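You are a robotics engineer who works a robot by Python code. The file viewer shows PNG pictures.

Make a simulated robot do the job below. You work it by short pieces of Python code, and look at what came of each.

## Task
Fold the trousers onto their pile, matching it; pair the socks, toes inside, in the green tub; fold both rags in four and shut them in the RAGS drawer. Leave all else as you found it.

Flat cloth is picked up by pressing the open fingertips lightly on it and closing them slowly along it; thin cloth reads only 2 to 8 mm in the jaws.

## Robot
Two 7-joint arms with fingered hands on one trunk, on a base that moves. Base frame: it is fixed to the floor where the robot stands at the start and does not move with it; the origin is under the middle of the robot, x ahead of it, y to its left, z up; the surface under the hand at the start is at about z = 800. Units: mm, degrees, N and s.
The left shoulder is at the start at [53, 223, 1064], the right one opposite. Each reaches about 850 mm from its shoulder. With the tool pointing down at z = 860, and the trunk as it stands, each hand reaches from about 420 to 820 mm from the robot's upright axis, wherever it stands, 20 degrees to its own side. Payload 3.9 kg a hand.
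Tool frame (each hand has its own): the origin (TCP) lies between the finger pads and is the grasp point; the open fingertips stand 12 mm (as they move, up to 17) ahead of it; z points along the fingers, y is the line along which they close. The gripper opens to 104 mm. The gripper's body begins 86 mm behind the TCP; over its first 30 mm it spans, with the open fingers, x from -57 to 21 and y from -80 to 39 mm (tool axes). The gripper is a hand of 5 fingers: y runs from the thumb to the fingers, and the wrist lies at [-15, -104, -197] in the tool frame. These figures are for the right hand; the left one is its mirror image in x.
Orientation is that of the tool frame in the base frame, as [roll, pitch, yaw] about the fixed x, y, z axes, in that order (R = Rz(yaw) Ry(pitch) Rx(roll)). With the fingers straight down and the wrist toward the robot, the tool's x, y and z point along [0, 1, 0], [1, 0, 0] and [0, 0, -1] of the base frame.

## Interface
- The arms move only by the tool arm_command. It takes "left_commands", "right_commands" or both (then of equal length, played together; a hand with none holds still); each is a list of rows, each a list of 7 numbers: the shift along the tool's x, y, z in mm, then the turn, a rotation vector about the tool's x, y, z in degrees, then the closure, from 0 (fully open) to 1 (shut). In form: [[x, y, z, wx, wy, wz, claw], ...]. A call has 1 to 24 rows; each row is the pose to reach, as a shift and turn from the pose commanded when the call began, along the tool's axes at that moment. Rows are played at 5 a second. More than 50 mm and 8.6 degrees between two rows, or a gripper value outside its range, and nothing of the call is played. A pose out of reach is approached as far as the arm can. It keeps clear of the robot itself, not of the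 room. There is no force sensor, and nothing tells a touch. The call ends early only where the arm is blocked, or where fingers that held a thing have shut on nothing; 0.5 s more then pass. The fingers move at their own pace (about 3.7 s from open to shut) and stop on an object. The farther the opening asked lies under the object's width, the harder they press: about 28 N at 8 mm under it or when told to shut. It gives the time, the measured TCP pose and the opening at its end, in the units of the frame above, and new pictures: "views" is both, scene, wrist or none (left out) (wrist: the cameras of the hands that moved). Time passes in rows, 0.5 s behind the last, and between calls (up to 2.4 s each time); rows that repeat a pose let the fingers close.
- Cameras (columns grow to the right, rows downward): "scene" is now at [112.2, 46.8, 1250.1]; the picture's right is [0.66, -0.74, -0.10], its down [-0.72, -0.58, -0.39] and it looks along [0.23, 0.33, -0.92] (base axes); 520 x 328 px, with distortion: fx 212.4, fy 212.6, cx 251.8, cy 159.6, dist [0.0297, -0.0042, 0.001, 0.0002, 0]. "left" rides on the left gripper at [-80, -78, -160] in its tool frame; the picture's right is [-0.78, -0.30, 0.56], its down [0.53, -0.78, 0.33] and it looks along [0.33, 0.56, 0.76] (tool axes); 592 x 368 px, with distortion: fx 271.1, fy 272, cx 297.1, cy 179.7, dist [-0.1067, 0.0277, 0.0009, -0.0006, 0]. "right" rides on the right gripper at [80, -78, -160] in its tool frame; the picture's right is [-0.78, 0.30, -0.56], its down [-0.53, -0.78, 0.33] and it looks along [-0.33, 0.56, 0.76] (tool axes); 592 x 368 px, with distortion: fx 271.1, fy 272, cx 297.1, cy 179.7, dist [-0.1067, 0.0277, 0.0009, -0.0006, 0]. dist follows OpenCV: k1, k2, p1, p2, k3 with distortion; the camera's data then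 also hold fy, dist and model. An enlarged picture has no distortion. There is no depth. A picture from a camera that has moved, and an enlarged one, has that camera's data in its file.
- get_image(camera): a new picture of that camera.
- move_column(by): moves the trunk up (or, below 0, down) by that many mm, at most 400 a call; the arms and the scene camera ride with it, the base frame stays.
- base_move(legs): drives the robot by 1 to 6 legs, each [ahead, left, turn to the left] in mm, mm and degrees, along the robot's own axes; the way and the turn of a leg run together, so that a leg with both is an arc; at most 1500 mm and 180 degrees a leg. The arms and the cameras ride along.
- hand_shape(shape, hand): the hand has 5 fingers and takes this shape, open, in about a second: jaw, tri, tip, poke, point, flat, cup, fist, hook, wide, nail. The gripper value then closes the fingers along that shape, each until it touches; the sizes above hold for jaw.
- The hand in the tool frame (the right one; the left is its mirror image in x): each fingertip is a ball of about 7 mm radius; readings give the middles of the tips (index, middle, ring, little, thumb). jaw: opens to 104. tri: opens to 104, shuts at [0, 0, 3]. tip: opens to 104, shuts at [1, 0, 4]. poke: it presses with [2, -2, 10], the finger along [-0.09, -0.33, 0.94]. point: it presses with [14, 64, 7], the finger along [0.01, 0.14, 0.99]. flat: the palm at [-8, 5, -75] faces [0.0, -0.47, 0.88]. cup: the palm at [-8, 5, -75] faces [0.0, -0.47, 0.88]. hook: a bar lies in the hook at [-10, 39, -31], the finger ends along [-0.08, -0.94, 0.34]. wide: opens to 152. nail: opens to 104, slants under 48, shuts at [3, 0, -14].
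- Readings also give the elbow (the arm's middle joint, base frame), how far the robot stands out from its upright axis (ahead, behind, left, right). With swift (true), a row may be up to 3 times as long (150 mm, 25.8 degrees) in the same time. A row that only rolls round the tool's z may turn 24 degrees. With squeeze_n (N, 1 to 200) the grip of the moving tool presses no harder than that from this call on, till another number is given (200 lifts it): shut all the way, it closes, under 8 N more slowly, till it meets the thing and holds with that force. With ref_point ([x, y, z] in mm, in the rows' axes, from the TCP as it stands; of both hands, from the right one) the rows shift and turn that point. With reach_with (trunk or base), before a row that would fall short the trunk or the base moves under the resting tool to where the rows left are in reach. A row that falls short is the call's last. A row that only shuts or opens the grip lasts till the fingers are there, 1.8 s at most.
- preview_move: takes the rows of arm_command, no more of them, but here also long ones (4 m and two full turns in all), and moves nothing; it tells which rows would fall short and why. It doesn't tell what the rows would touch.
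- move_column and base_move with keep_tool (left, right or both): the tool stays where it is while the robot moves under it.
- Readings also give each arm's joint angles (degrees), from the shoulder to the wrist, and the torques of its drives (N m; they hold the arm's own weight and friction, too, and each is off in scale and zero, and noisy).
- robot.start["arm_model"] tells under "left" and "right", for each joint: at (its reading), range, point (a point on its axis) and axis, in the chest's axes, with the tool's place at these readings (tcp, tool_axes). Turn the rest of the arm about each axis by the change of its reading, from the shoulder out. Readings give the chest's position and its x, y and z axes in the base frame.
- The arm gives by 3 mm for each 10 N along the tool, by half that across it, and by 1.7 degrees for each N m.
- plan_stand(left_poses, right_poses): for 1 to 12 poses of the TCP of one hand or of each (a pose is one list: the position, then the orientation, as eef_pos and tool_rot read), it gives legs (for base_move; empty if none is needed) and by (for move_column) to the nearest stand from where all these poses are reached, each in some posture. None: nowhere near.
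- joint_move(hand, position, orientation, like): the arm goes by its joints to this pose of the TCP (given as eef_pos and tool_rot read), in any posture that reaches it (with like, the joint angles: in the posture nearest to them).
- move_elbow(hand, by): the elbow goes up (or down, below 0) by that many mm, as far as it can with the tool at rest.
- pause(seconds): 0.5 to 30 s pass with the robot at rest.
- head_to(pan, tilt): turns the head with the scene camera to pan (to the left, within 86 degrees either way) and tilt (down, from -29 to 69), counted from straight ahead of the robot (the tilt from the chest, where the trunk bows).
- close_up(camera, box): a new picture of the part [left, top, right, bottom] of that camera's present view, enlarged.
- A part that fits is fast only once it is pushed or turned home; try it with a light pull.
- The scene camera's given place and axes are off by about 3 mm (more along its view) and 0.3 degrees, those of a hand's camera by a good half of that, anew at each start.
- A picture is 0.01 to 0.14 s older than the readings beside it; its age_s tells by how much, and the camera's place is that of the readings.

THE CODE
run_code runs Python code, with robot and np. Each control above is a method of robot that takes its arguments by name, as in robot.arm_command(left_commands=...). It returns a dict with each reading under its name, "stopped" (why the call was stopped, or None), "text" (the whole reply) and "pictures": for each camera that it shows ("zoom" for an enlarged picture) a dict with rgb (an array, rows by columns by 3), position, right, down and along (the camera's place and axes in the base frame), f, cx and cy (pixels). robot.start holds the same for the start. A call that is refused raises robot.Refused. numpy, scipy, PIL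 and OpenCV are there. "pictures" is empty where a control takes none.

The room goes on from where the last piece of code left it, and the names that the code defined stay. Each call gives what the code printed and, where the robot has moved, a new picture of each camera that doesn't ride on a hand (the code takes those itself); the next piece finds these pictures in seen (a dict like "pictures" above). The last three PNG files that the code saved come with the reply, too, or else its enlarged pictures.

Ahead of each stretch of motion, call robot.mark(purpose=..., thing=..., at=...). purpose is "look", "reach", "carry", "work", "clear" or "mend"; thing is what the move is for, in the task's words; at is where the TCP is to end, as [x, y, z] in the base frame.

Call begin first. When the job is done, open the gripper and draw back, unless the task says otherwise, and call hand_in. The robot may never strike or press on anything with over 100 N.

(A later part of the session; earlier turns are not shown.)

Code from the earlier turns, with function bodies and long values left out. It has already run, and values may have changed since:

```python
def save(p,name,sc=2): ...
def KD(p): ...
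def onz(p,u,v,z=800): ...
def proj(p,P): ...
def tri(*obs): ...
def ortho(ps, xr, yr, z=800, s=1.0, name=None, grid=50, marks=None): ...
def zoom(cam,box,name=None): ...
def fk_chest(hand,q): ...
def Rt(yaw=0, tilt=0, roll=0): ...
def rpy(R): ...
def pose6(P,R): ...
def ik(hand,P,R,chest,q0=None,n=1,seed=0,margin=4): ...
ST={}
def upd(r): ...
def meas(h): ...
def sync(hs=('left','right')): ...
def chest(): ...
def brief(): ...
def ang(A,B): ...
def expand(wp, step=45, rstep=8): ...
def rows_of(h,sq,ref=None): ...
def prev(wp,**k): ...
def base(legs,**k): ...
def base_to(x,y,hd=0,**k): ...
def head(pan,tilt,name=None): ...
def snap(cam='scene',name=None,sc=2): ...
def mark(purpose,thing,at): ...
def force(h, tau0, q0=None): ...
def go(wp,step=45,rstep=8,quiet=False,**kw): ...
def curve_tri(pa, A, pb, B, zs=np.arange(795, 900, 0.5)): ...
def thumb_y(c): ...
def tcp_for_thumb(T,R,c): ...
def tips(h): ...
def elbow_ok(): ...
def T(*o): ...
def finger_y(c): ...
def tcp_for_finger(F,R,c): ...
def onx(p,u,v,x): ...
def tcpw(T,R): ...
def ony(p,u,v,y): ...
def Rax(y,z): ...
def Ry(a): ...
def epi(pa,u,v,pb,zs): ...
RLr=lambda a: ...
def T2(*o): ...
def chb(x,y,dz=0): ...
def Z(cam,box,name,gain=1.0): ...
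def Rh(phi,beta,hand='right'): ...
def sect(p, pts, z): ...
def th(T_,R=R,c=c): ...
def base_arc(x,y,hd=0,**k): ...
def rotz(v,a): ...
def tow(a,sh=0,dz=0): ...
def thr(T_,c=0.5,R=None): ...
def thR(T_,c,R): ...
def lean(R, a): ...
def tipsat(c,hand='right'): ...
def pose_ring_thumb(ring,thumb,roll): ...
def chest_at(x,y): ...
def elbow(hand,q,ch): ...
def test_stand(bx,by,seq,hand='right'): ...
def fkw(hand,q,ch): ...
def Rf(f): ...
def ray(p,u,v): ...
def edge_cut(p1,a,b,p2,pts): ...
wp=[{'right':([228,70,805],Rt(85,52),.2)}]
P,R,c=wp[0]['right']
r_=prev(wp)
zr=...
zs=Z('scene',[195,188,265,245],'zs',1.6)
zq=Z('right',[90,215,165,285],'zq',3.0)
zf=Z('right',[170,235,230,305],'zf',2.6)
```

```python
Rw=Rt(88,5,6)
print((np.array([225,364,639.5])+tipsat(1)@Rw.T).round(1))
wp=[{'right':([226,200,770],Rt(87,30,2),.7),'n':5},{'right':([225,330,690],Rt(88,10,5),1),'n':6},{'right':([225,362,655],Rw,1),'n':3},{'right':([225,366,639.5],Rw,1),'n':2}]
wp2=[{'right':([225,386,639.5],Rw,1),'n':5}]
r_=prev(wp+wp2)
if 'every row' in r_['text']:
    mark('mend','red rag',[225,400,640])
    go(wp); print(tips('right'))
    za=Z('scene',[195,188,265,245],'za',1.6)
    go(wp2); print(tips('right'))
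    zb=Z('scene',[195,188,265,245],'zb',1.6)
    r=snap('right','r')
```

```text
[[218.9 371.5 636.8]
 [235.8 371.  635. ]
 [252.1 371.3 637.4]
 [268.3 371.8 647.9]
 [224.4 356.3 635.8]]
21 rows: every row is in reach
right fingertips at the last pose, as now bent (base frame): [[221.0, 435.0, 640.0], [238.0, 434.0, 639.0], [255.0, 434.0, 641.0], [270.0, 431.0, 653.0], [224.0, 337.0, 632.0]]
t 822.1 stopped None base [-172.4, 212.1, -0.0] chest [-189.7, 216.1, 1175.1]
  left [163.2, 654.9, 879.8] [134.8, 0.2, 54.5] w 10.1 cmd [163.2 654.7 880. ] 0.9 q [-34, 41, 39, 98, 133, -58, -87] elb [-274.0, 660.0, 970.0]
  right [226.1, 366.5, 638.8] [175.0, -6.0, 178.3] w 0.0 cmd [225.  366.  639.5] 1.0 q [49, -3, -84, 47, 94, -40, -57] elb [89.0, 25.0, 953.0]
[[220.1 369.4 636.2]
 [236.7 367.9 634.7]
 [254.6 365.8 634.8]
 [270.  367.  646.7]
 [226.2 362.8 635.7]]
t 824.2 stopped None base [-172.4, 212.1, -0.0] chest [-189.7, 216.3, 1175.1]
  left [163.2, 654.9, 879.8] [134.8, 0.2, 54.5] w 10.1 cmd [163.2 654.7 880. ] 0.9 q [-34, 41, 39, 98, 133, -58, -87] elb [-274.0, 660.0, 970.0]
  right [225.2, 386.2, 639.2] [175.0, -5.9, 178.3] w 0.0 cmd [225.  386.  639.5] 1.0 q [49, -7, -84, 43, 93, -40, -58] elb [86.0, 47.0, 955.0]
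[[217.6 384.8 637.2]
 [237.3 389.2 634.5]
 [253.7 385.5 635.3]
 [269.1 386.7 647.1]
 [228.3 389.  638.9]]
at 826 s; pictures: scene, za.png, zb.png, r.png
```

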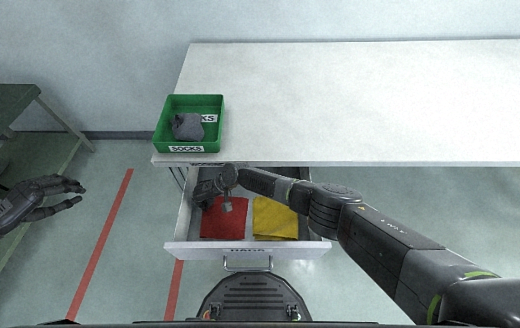

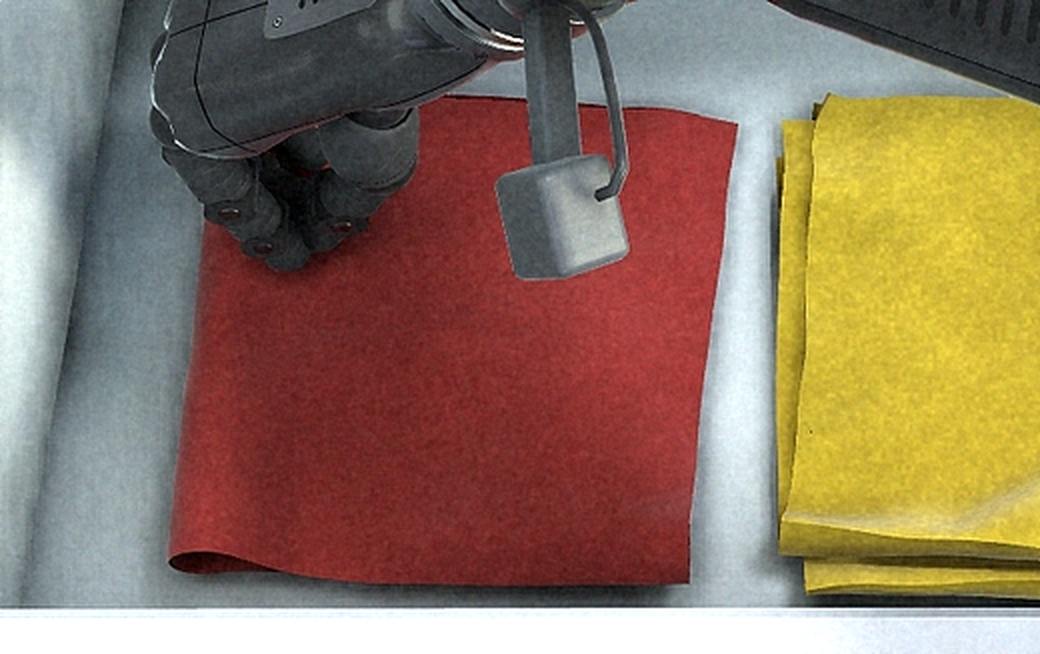

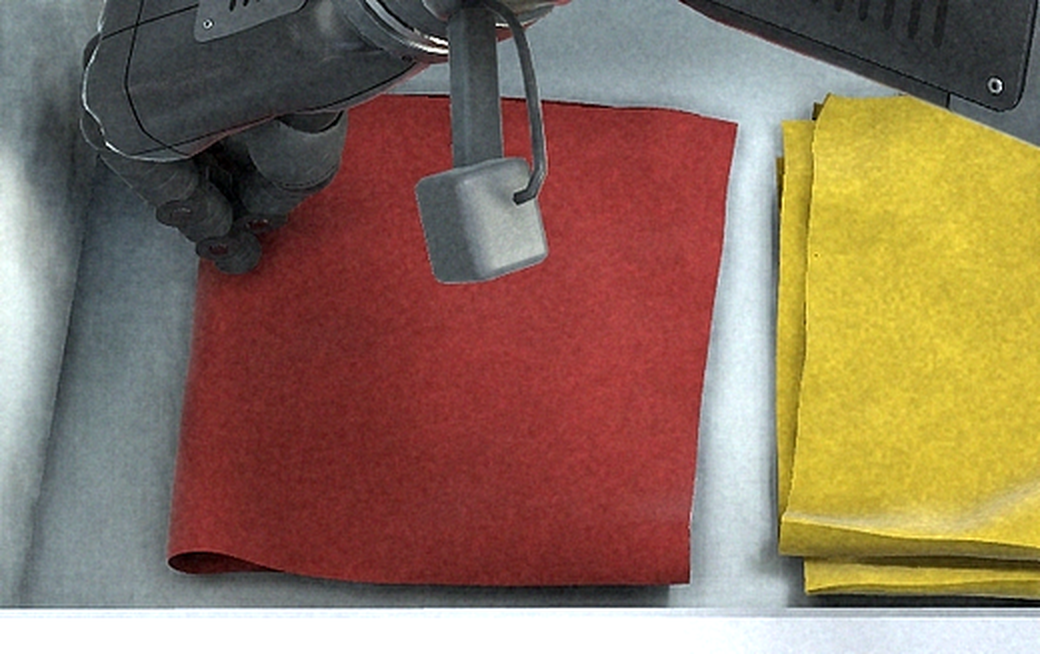

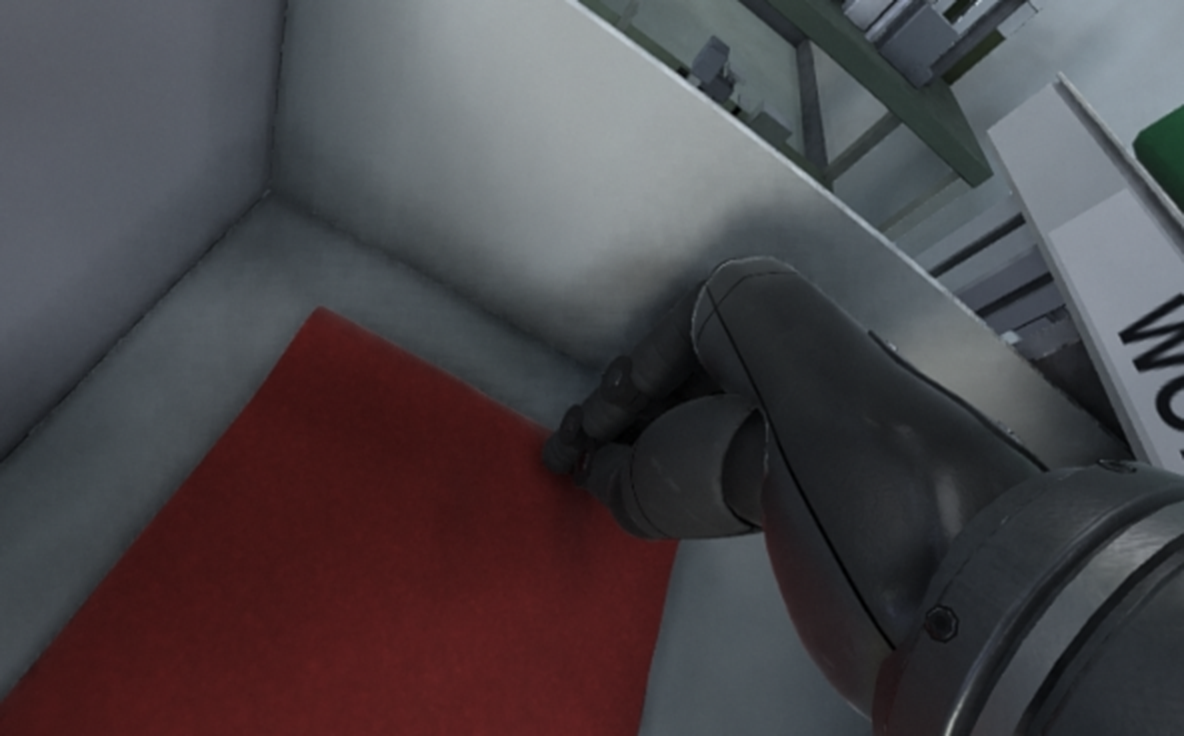

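```python
Rw=Rt(88,9,5)
wp=[{'right':([220,383,652],Rw,1)},{'right':([198,371,650],Rw,1),'n':2},{'right':([197,371,636],Rw,1),'n':2},{'right':([197,401,636],Rw,1),'n':6},{'right':([197,399,660],Rw,1),'n':2},{'right':([205,290,745],Rt(86,22),.8),'n':4}]
for w in wp[3:4]:
    P,R,c=w['right']; P=np.array(P,float); pts=np.array([[24,39,-95],[-57,39,-95],[24,30,-116],[15,30,-45]]); print((P+pts@R.T)[:,1].round())
r_=prev(wp)
if 'every row' in r_['text']:
    go(wp)
    zb=Z('scene',[190,188,265,245],'zb',1.6)
    r=snap('right'); uv=proj(r,[[120,250,630],[280,240,625],[120,425,630],[280,425,630]]); print(uv)
    zr=Z('right',[max(0,int(uv[:,0].min()-20)),int(uv[:,1].min()-8),int(uv[:,0].max()+20),int(min(367,uv[:,1].max()+20))],'zr',2.2)
```

```text
[425. 423. 413. 424.]
17 rows: every row is in reach
right fingertips at the last pose, as now bent (base frame): [[199.0, 291.0, 742.0], [218.0, 294.0, 742.0], [233.0, 289.0, 744.0], [248.0, 285.0, 757.0], [208.0, 293.0, 746.0]]
t 832.5 stopped None base [-172.4, 212.1, -0.0] chest [-189.6, 215.5, 1174.6]
  left [163.2, 655.4, 879.4] [134.8, 0.3, 54.4] w 10.1 cmd [163.2 654.7 880. ] 0.9 q [-34, 41, 39, 98, 133, -58, -87] elb [-274.0, 660.0, 969.0]
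  right [205.5, 290.7, 745.5] [158.2, 0.0, 176.0] w 21.3 cmd [205. 290. 745.] 0.8 q [48, 26, -81, 90, 93, -28, -51] elb [67.0, -139.0, 964.0]
[[100.8 300.4]
 [273.1 368.3]
 [180.2 160.6]
 [285.5 219.4]]
at 833 s; pictures: scene, zb.png, zr.png
```

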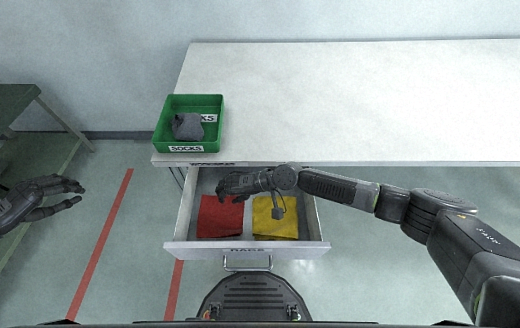

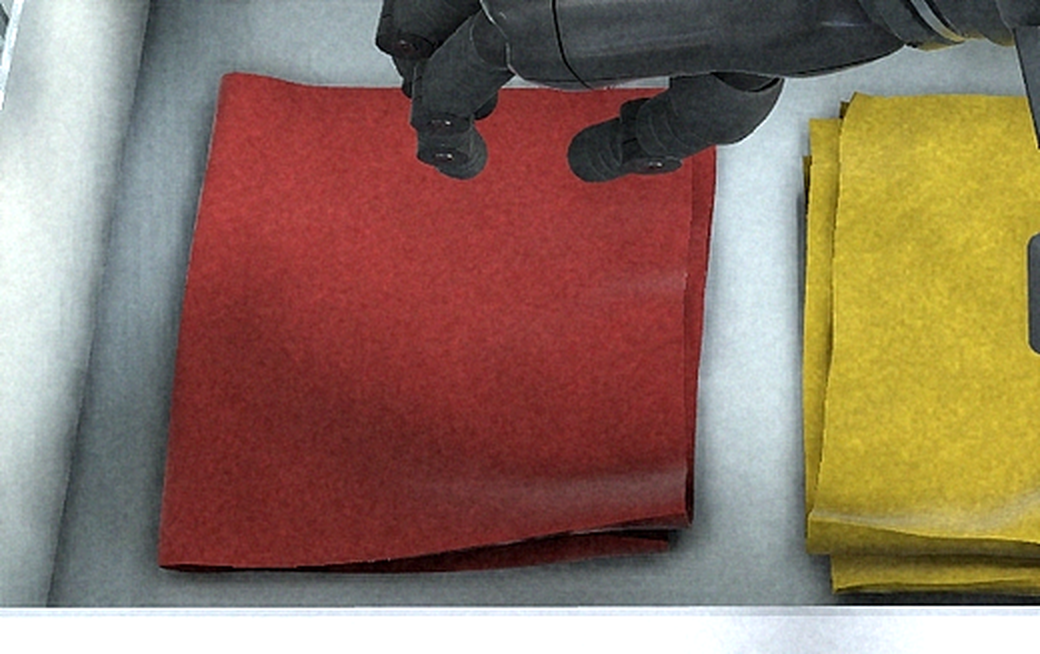

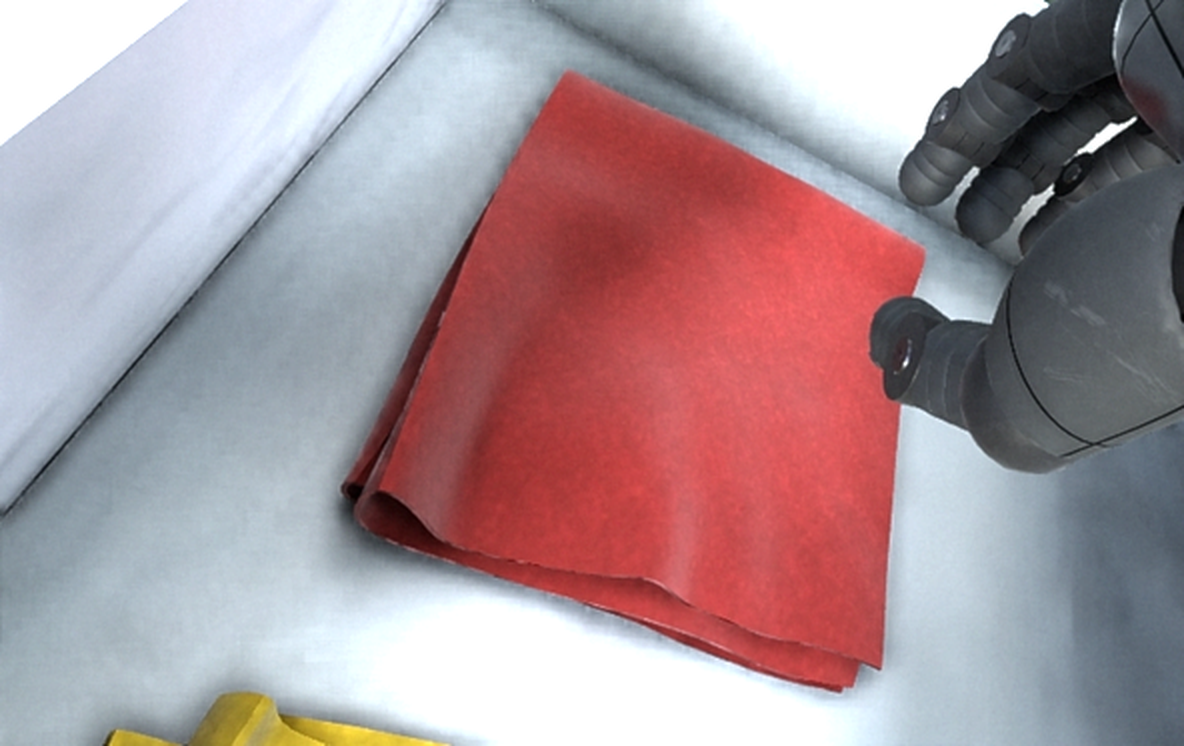

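```python
wp=[{'right':([205,170,850],Rt(70,25),.4)},{'right':([215,20,905],Rt(40,30),0),'n':6}]
r_=prev(wp)
x0,y0,_=ST['robot x, y, heading']
for st in [(-247,47),(-240,60)]:
    d=np.array([x0-st[0],y0-st[1],0]); yy=st[1]+225
    push=[([30,420,830],Rt(-20,52),1),([15,yy+30,740],Rt(-5,60),1),([30,yy,705],Rt(0,60),1),([120,yy,705],Rt(0,60),1),([220,yy,705],Rt(0,60),1),([320,yy,705],Rt(0,60),1),([220,yy+20,730],Rt(0,60),.5)]
    seq=[[np.array(P,float)+d,R,c] for P,R,c in push]
    print(st,robot.preview_move(left_commands=rows_of('left',seq))['text'].split('\n')[0])
if 'every row' in r_['text']:
    mark('clear','red rag',[215,20,905])
    go(wp)
    zs=Z('scene',[185,180,305,250],'zs',1.3)
    r=snap('right'); uv=proj(r,[[120,250,630],[280,240,625],[120,425,630],[280,425,630]]); print(uv)
```

```text
10 rows: every row is in reach
right fingertips at the last pose, as now bent (base frame): [[224.0, 36.0, 910.0], [235.0, 22.0, 910.0], [245.0, 9.0, 914.0], [251.0, -5.0, 925.0], [204.0, 10.0, 893.0]]
(-247, 47) left hand would fall short: row 3 (row 3: the arm would meet the robot's body; short by 23.0 mm and 2.0 degrees; another posture of the arm reaches the last pose; with reach_with the robot looks for a place from which the rows are in reach)
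(-240, 60) left hand would fall short: row 3 (row 3: the arm would meet the robot's body; short by 11.0 mm and 1.0 degrees; another posture of the arm reaches the last pose; with reach_with the robot looks for a place from which the rows are in reach)
t 835.2 stopped None base [-172.4, 212.1, -0.0] chest [-190.6, 213.8, 1174.7]
  left [162.9, 654.3, 880.2] [134.8, 0.2, 54.5] w 10.1 cmd [163.2 654.7 880. ] 0.9 q [-33, 41, 39, 97, 133, -58, -87] elb [-273.0, 660.0, 970.0]
  right [214.9, 19.8, 905.6] [149.9, 0.1, 130.1] w 98.3 cmd [215.  20. 905.] 0.0 q [9, 76, -34, 132, 28, -15, 35] elb [-125.9, -326.0, 1087.0]
[[-17.5 228.7]
 [122.5 217.2]
 [-44.7 127.1]
 [ 86.7 137.4]]
at 835 s; pictures: scene, zs.png
```

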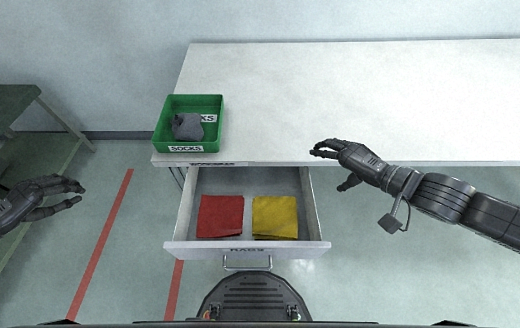

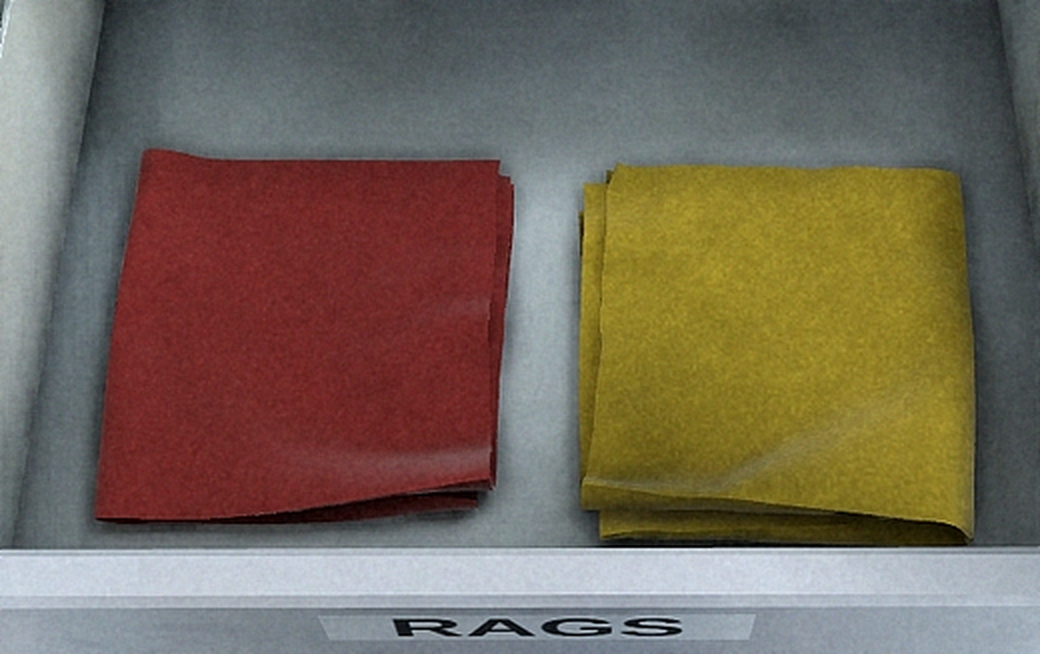

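```python
for st,yy in [((-250,20),275),((-260,30),280),((-245,30),290)]:
    d=np.array([x0-st[0],y0-st[1],0])
    push=[([30,420,830],Rt(-20,52),1),([15,yy+30,740],Rt(-8,60),1),([30,yy,705],Rt(-4,60),1),([120,yy,705],Rt(-4,60),1),([220,yy,705],Rt(-4,60),1),([324,yy,705],Rt(-4,60),1),([220,yy+20,730],Rt(-4,60),.5)]
    seq=[[np.array(P,float)+d,R,c] for P,R,c in push]
    print(st,robot.preview_move(left_commands=rows_of('left',seq))['text'].split('\n')[0])
```

```text
(-250, 20) every row is in reach
(-260, 30) every row is in reach
(-245, 30) every row is in reach
at 835 s; pictures: scene
```

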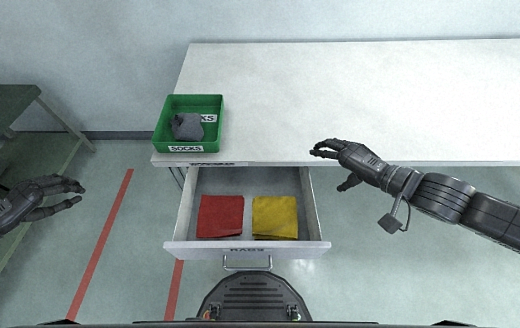

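```python
mark('reach','RAGS drawer',[40,275,705])
base_arc(-250,20,0)
Rp=Rt(-4,60)
wp=[{'left':([25,415,835],Rt(-20,52),1)},{'left':([12,315,745],Rt(-8,60),1)},{'left':([25,276,706],Rp,1),'n':3}]
r_=prev(wp)
if 'every row' in r_['text']:
    go(wp); print(tips('left'))
    l=snap('left','l'); s=snap('scene','s')
```

```text
t 837.5 stopped None base [-248.3, 18.3, -0.5] chest [-270.1, 22.4, 1174.7]
  left [83.4, 462.9, 880.1] [134.8, 0.2, 54.5] w 10.1 cmd [ 83.4 462.9 880.1] 0.9 q [-33, 41, 39, 97, 133, -58, -87] elb [-353.0, 469.0, 970.0]
  right [134.8, -171.6, 905.4] [149.9, 0.1, 130.1] w 98.3 cmd [ 134.8 -171.6  905.4] 0.0 q [8, 76, -34, 132, 28, -15, 35] elb [-206.0, -517.0, 1088.0]
10 rows: every row is in reach
left fingertips at the last pose, as now bent (base frame): [[35.0, 269.0, 715.0], [35.0, 286.0, 714.0], [33.0, 303.0, 717.0], [25.0, 319.0, 725.0], [21.0, 276.0, 693.0]]
t 839.9 stopped None base [-248.2, 18.3, -0.5] chest [-270.8, 20.2, 1175.0]
  left [25.2, 274.5, 707.0] [119.9, -0.2, 86.1] w 0.0 cmd [ 25. 276. 706.] 1.0 q [-35, -8, 20, 93, 149, -50, -150] elb [-410.0, 208.0, 904.0]
  right [134.6, -173.0, 905.7] [149.8, 0.1, 130.1] w 98.3 cmd [ 134.8 -171.6  905.4] 0.0 q [9, 76, -34, 132, 28, -15, 35] elb [-206.0, -517.0, 1087.0]
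[[ 30.6 268.2 709.7]
 [ 30.1 285.  708.1]
 [ 29.2 302.3 710.7]
 [ 20.8 318.7 718.1]
 [ 25.2 274.8 702.3]]
at 840 s; pictures: scene, l.png, s.png
```

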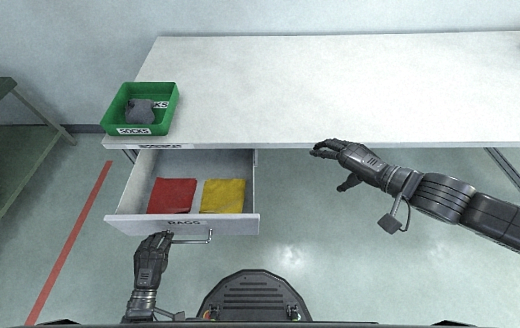

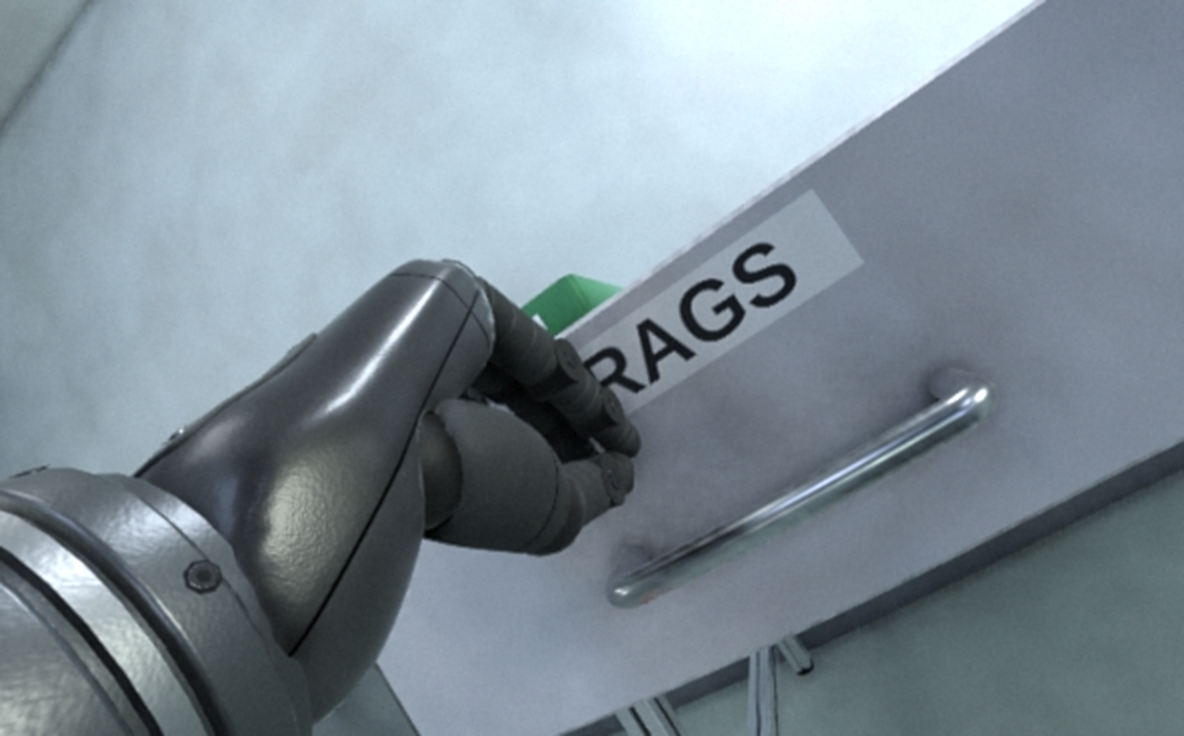

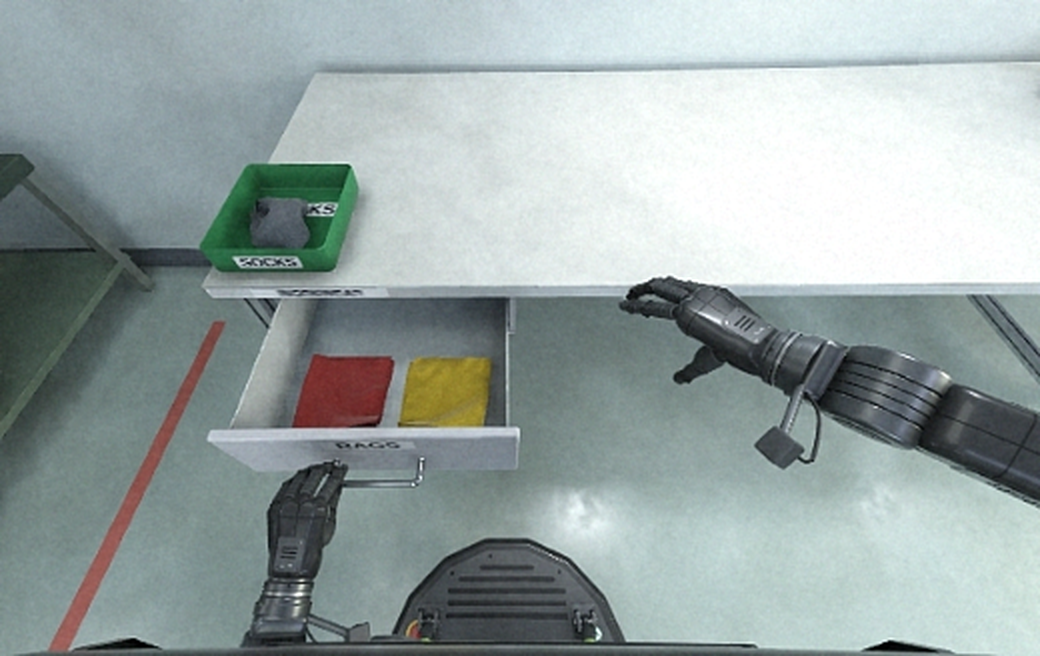

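```python
print('handle corner',T2((l,983,395),(s,418,484)),'label corner',onx(l,863/2,261/2,60))
xs=[38,48,60,76,96,118,140,162,184,206,228,248,266,281,293,302,307]
wp=[{'left':([x,276,706],Rp,1)} for x in xs]
r_=prev(wp)
if 'every row' in r_['text']:
    mark('work','RAGS drawer',[318,276,706])
    go(wp); print(tips('left'),ST['left_joint torques'])
    l=snap('left','l'); zs=Z('scene',[95,125,275,200],'zs',1.0)
```

```text
handle corner (array([ 22.8, 159.4, 662.4]), [2.0, 2.0]) label corner [ 60.  160.5 716. ]
17 rows: every row is in reach
left fingertips at the last pose, as now bent (base frame): [[313.0, 269.0, 708.0], [312.0, 286.0, 707.0], [311.0, 304.0, 709.0], [303.0, 319.0, 717.0], [306.0, 276.0, 700.0]]
t 844.6 stopped None base [-248.2, 18.4, -0.5] chest [-269.0, 20.5, 1175.0]
  left [307.0, 275.4, 705.4] [120.0, -0.2, 86.0] w 0.0 cmd [307. 276. 706.] 1.0 q [8, -1, 16, 62, 144, -35, -150] elb [-177.0, 242.0, 850.0]
  right [135.5, -172.9, 905.1] [149.9, 0.0, 130.2] w 98.3 cmd [ 134.8 -171.6  905.4] 0.0 q [8, 76, -34, 132, 28, -15, 35] elb [-206.0, -517.0, 1088.0]
[[311.7 268.2 706.9]
 [310.9 286.5 705.6]
 [311.  303.2 709.1]
 [302.7 319.6 716.5]
 [306.3 275.9 700.7]] [10.99, 0.74, -0.54, 6.88, 0.29, -0.9, 0.13]
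at 845 s; pictures: scene, l.png, zs.png
```

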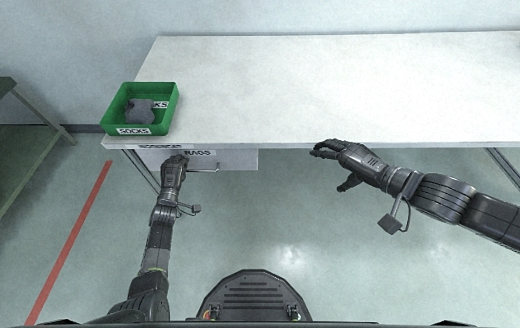

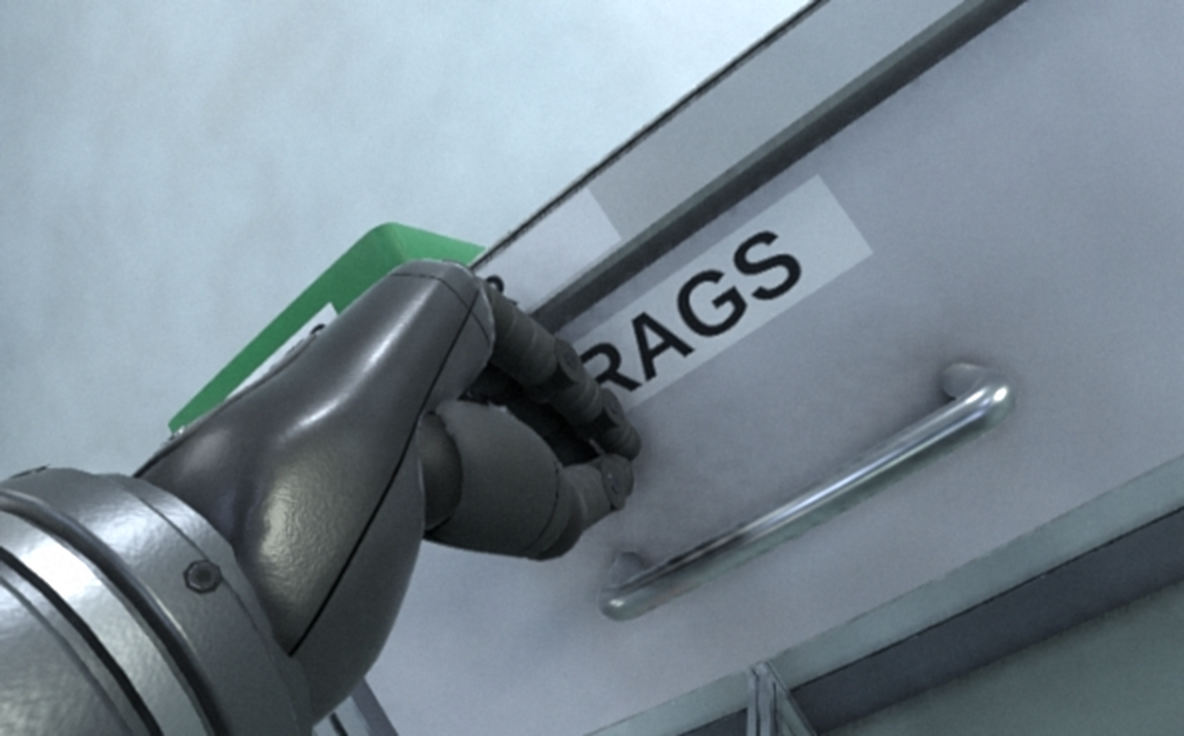

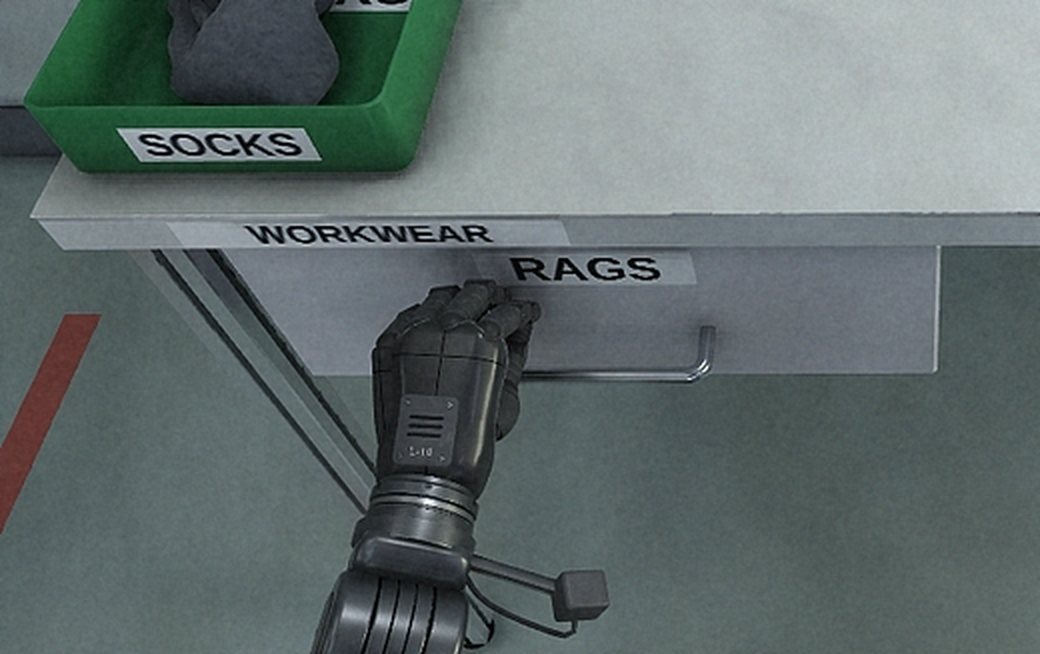

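```python
print(onx(l,873/2,251/2,320),onx(l,873/2,251/2,325),onx(l,873/2,251/2,330))
go([{'left':([320,276,706],Rp,1),'n':4}]); print(tips('left'),ST['left_joint torques'])
l=snap('left','l')
```

```text
[320.  161.6 715.8] [325.  160.4 715.8] [330.  159.2 715.7]
t 845.8 stopped None base [-248.3, 18.3, -0.5] chest [-270.6, 20.3, 1175.0]
  left [316.3, 275.7, 705.8] [119.9, -0.1, 85.8] w 0.0 cmd [320. 276. 706.] 1.0 q [10, -1, 16, 60, 144, -35, -150] elb [-166.0, 243.0, 852.0]
  right [134.2, -173.0, 905.5] [149.8, 0.1, 130.1] w 98.3 cmd [ 134.8 -171.6  905.4] 0.0 q [8, 76, -34, 132, 28, -15, 35] elb [-206.0, -517.0, 1088.0]
[[320.7 269.4 706.1]
 [322.4 286.2 706.4]
 [320.4 303.5 709.5]
 [312.1 319.9 716.8]
 [316.5 277.  699.5]] [14.4, 0.51, 0.31, 6.19, 0.33, -0.57, -0.08]
at 846 s; pictures: scene, l.png
```

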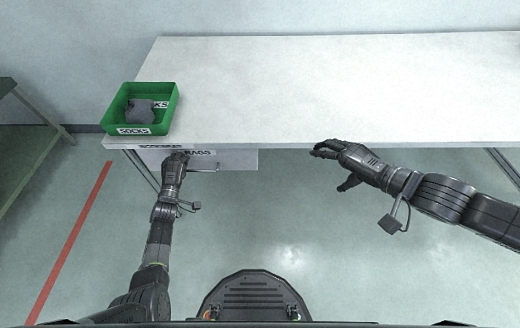

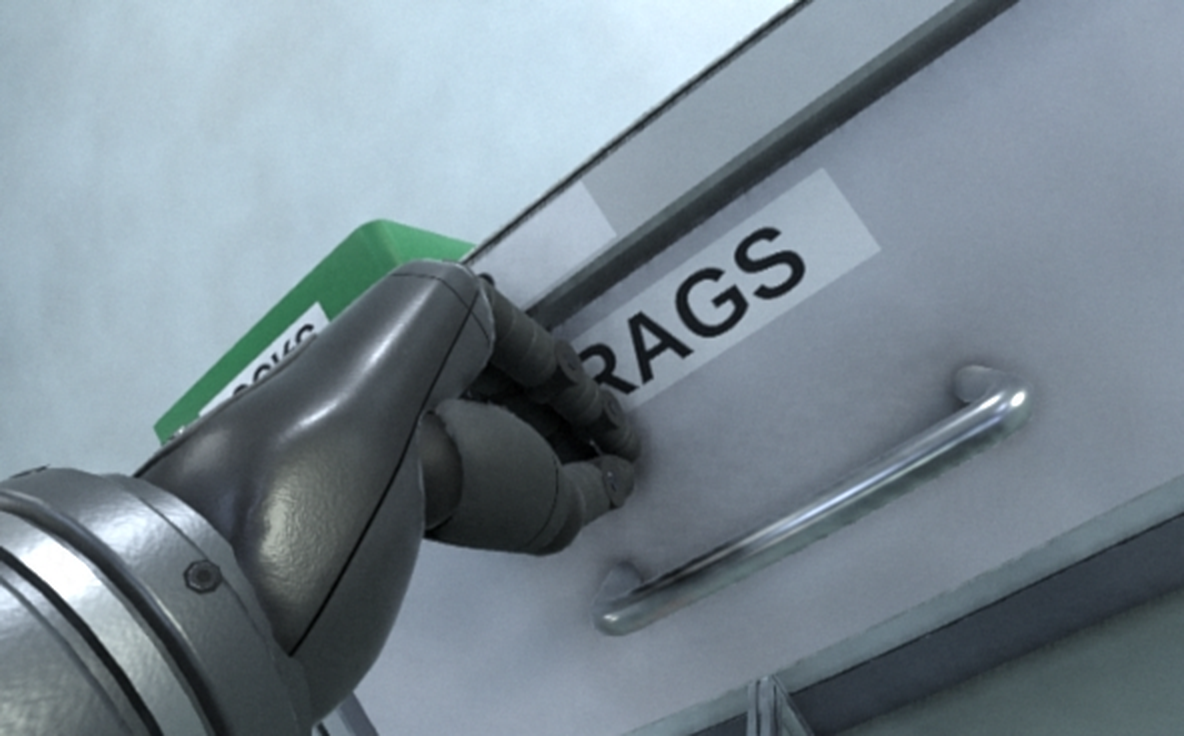

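```python
wp=[{'left':([270,278,712],Rp,1),'n':3},{'left':([200,290,735],Rp,.6),'n':6},{'left':([150,300,760],Rp,0),'n':10}]
r_=prev(wp)
if 'every row' in r_['text']:
    mark('clear','RAGS drawer',[150,300,760])
    go(wp)
    l=snap('left','l'); zs=Z('scene',[90,70,275,190],'zs',1.0); s=snap('scene','s')
```

```text
19 rows: every row is in reach
left fingertips at the last pose, as now bent (base frame): [[155.0, 293.0, 760.0], [156.0, 310.0, 760.0], [154.0, 328.0, 763.0], [146.0, 343.0, 771.0], [150.0, 301.0, 754.0]]
t 850.6 stopped None base [-248.2, 18.4, -0.5] chest [-270.2, 20.6, 1175.0]
  left [149.4, 299.5, 759.6] [120.0, -0.2, 85.9] w 95.5 cmd [150. 300. 760.] 0.0 q [-22, 0, 16, 98, 143, -30, -138] elb [-345.0, 249.0, 868.0]
  right [134.6, -172.8, 905.4] [149.9, 0.1, 130.1] w 98.3 cmd [ 134.8 -171.6  905.4] 0.0 q [8, 76, -34, 132, 28, -15, 35] elb [-206.0, -517.0, 1088.0]
at 854 s; pictures: scene, l.png, zs.png, s.png
```

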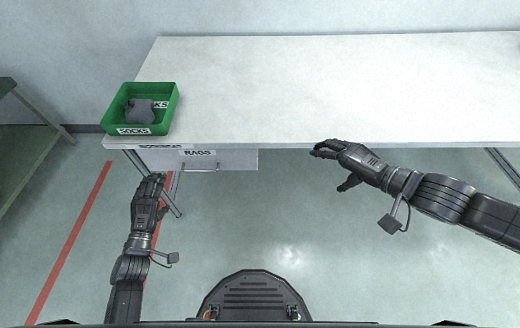

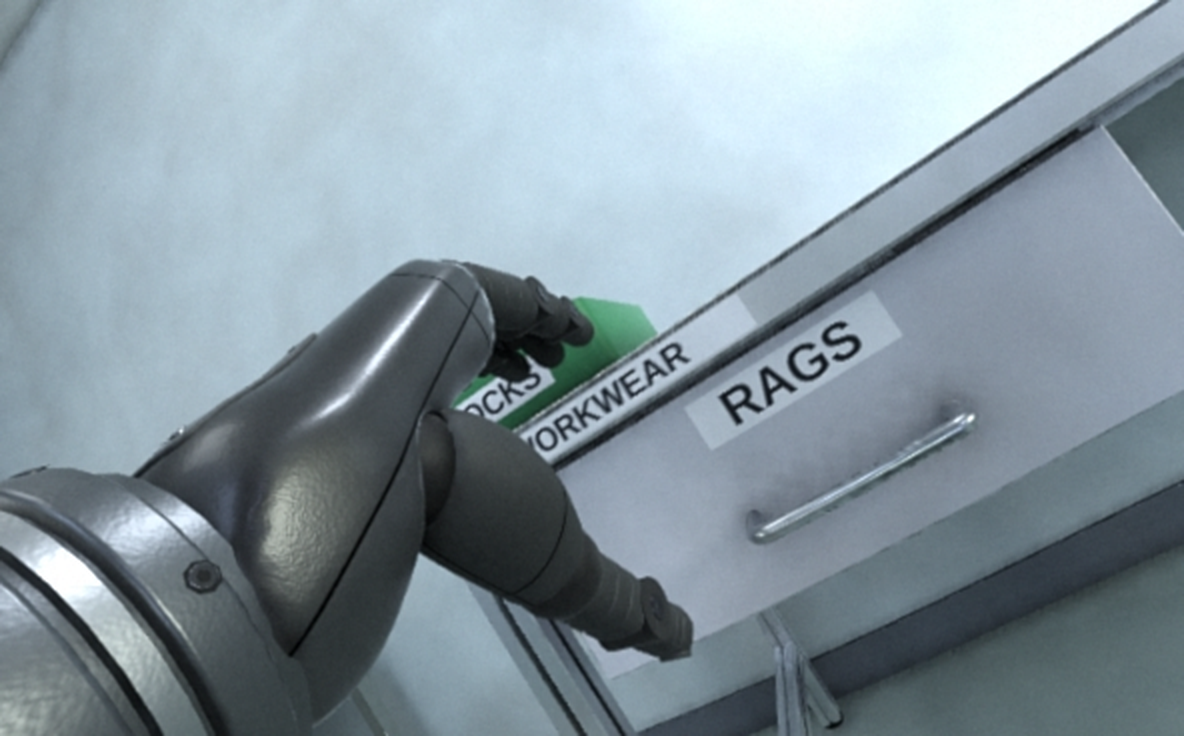

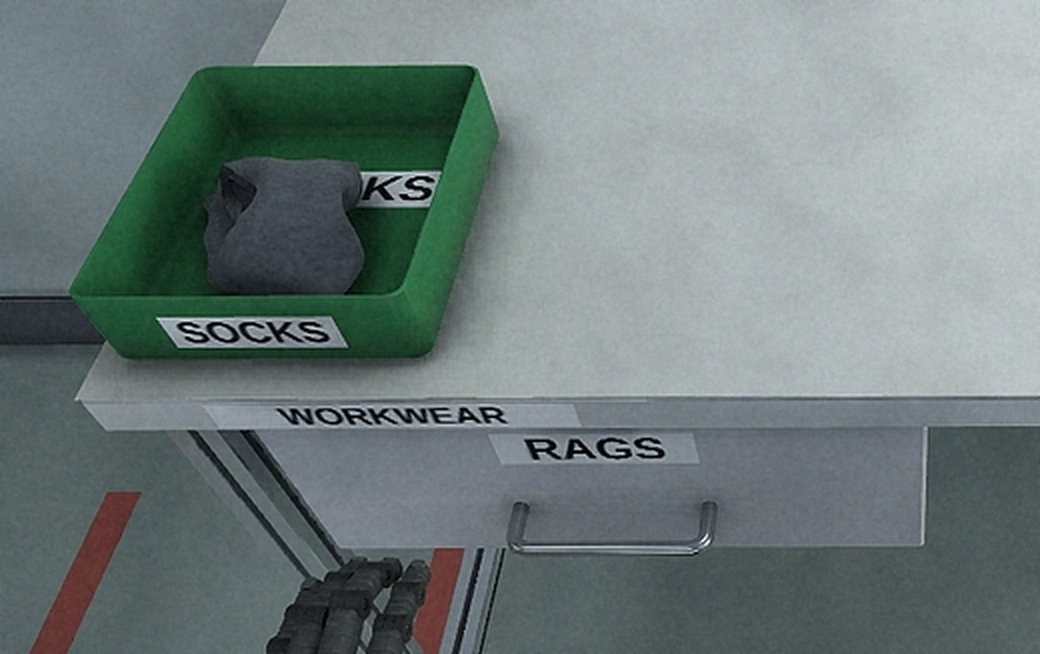

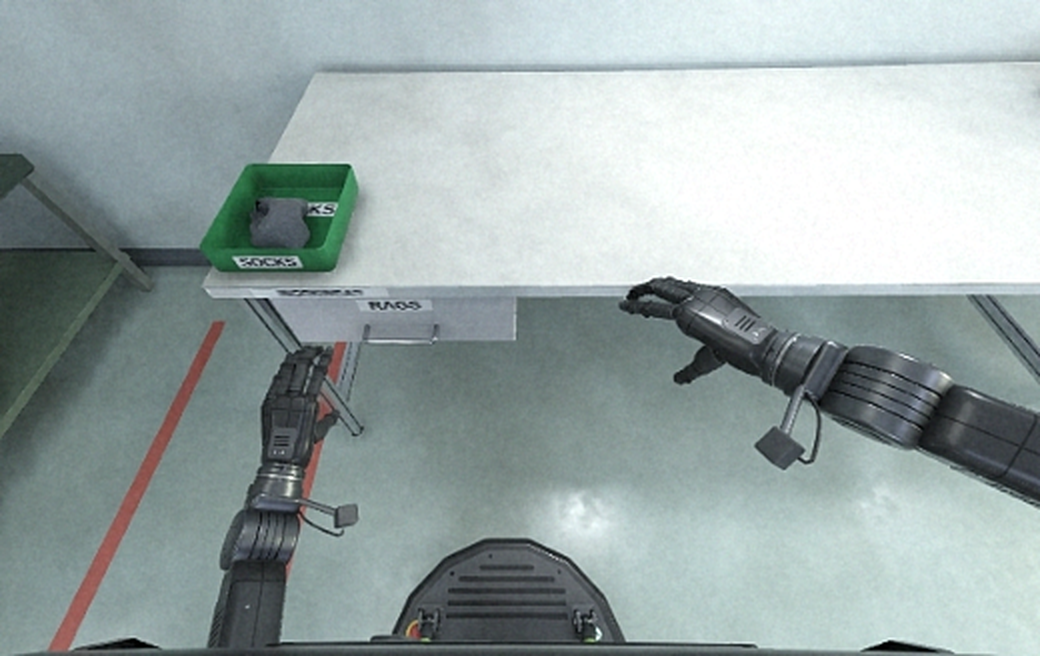

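```python
print('handle',T2((l,968,420),(zs,706,547)),'label',T2((l,903,333),(zs,699,464)))
mark('look','trousers',meas('right')[0])
head(-42,33)
s=snap('scene','s')
```

```text
handle (array([300.5, 158.3, 658.9]), [3.0, 3.0]) label (array([333.1, 157. , 715.4]), [1.0, 1.0])
at 857 s; pictures: scene, s.png
```

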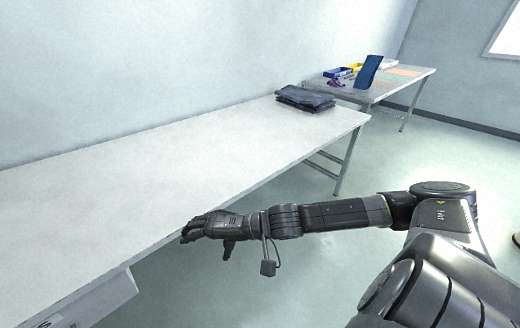

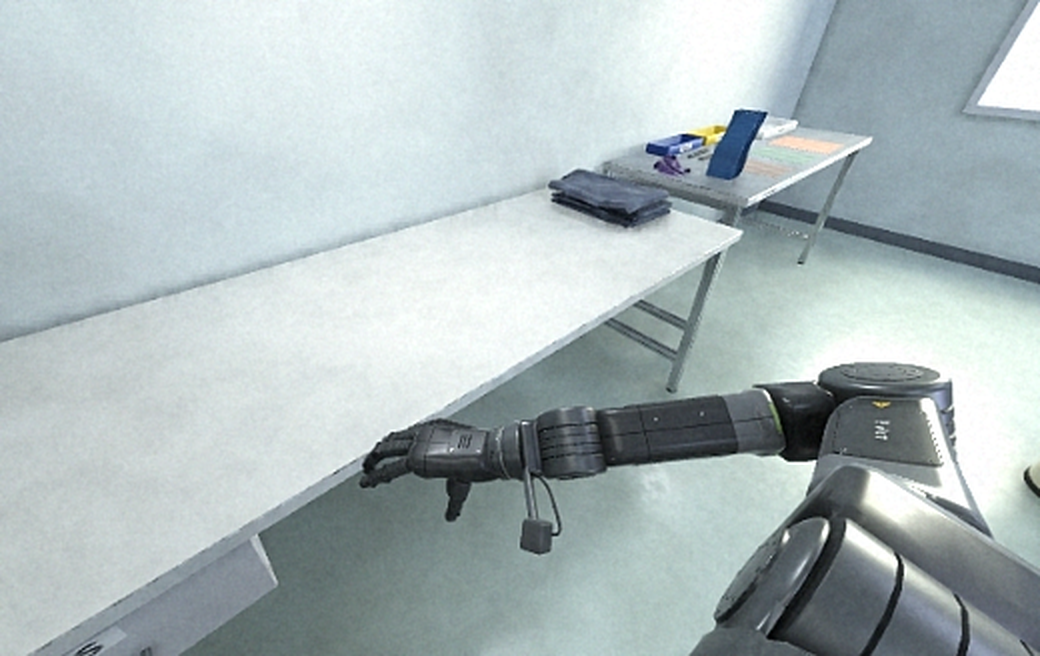

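```python
Z('scene',[262,72,350,126],'zt',1.5); brief()
```

```text
t 855.6 stopped None base [-248.2, 18.4, -0.5] chest [-270.2, 20.6, 1175.0]
  left [150.0, 299.9, 759.7] [120.0, -0.2, 85.9] w 95.5 cmd [150. 300. 760.] 0.0 q [-22, 0, 16, 98, 143, -30, -138] elb [-344.0, 249.0, 868.0]
  right [134.6, -172.8, 905.3] [149.9, 0.1, 130.1] w 98.3 cmd [ 134.8 -171.6  905.4] 0.0 q [8, 76, -34, 132, 28, -15, 35] elb [-206.0, -517.0, 1088.0]
at 859 s; pictures: zt.png
```

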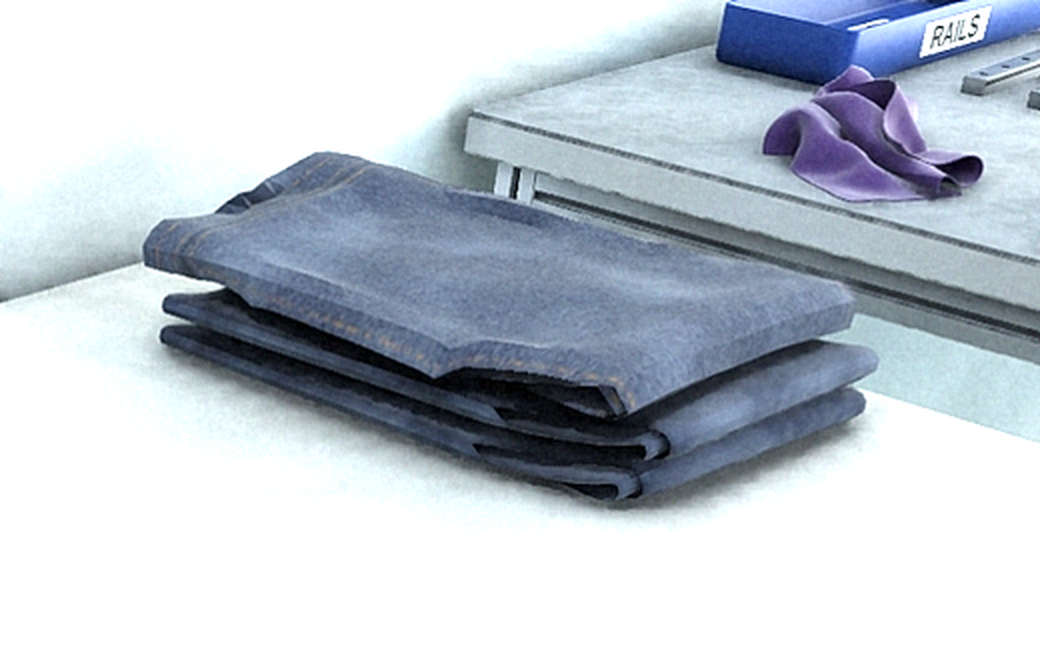

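Request:
hand_in()

```text
Handed in.
```

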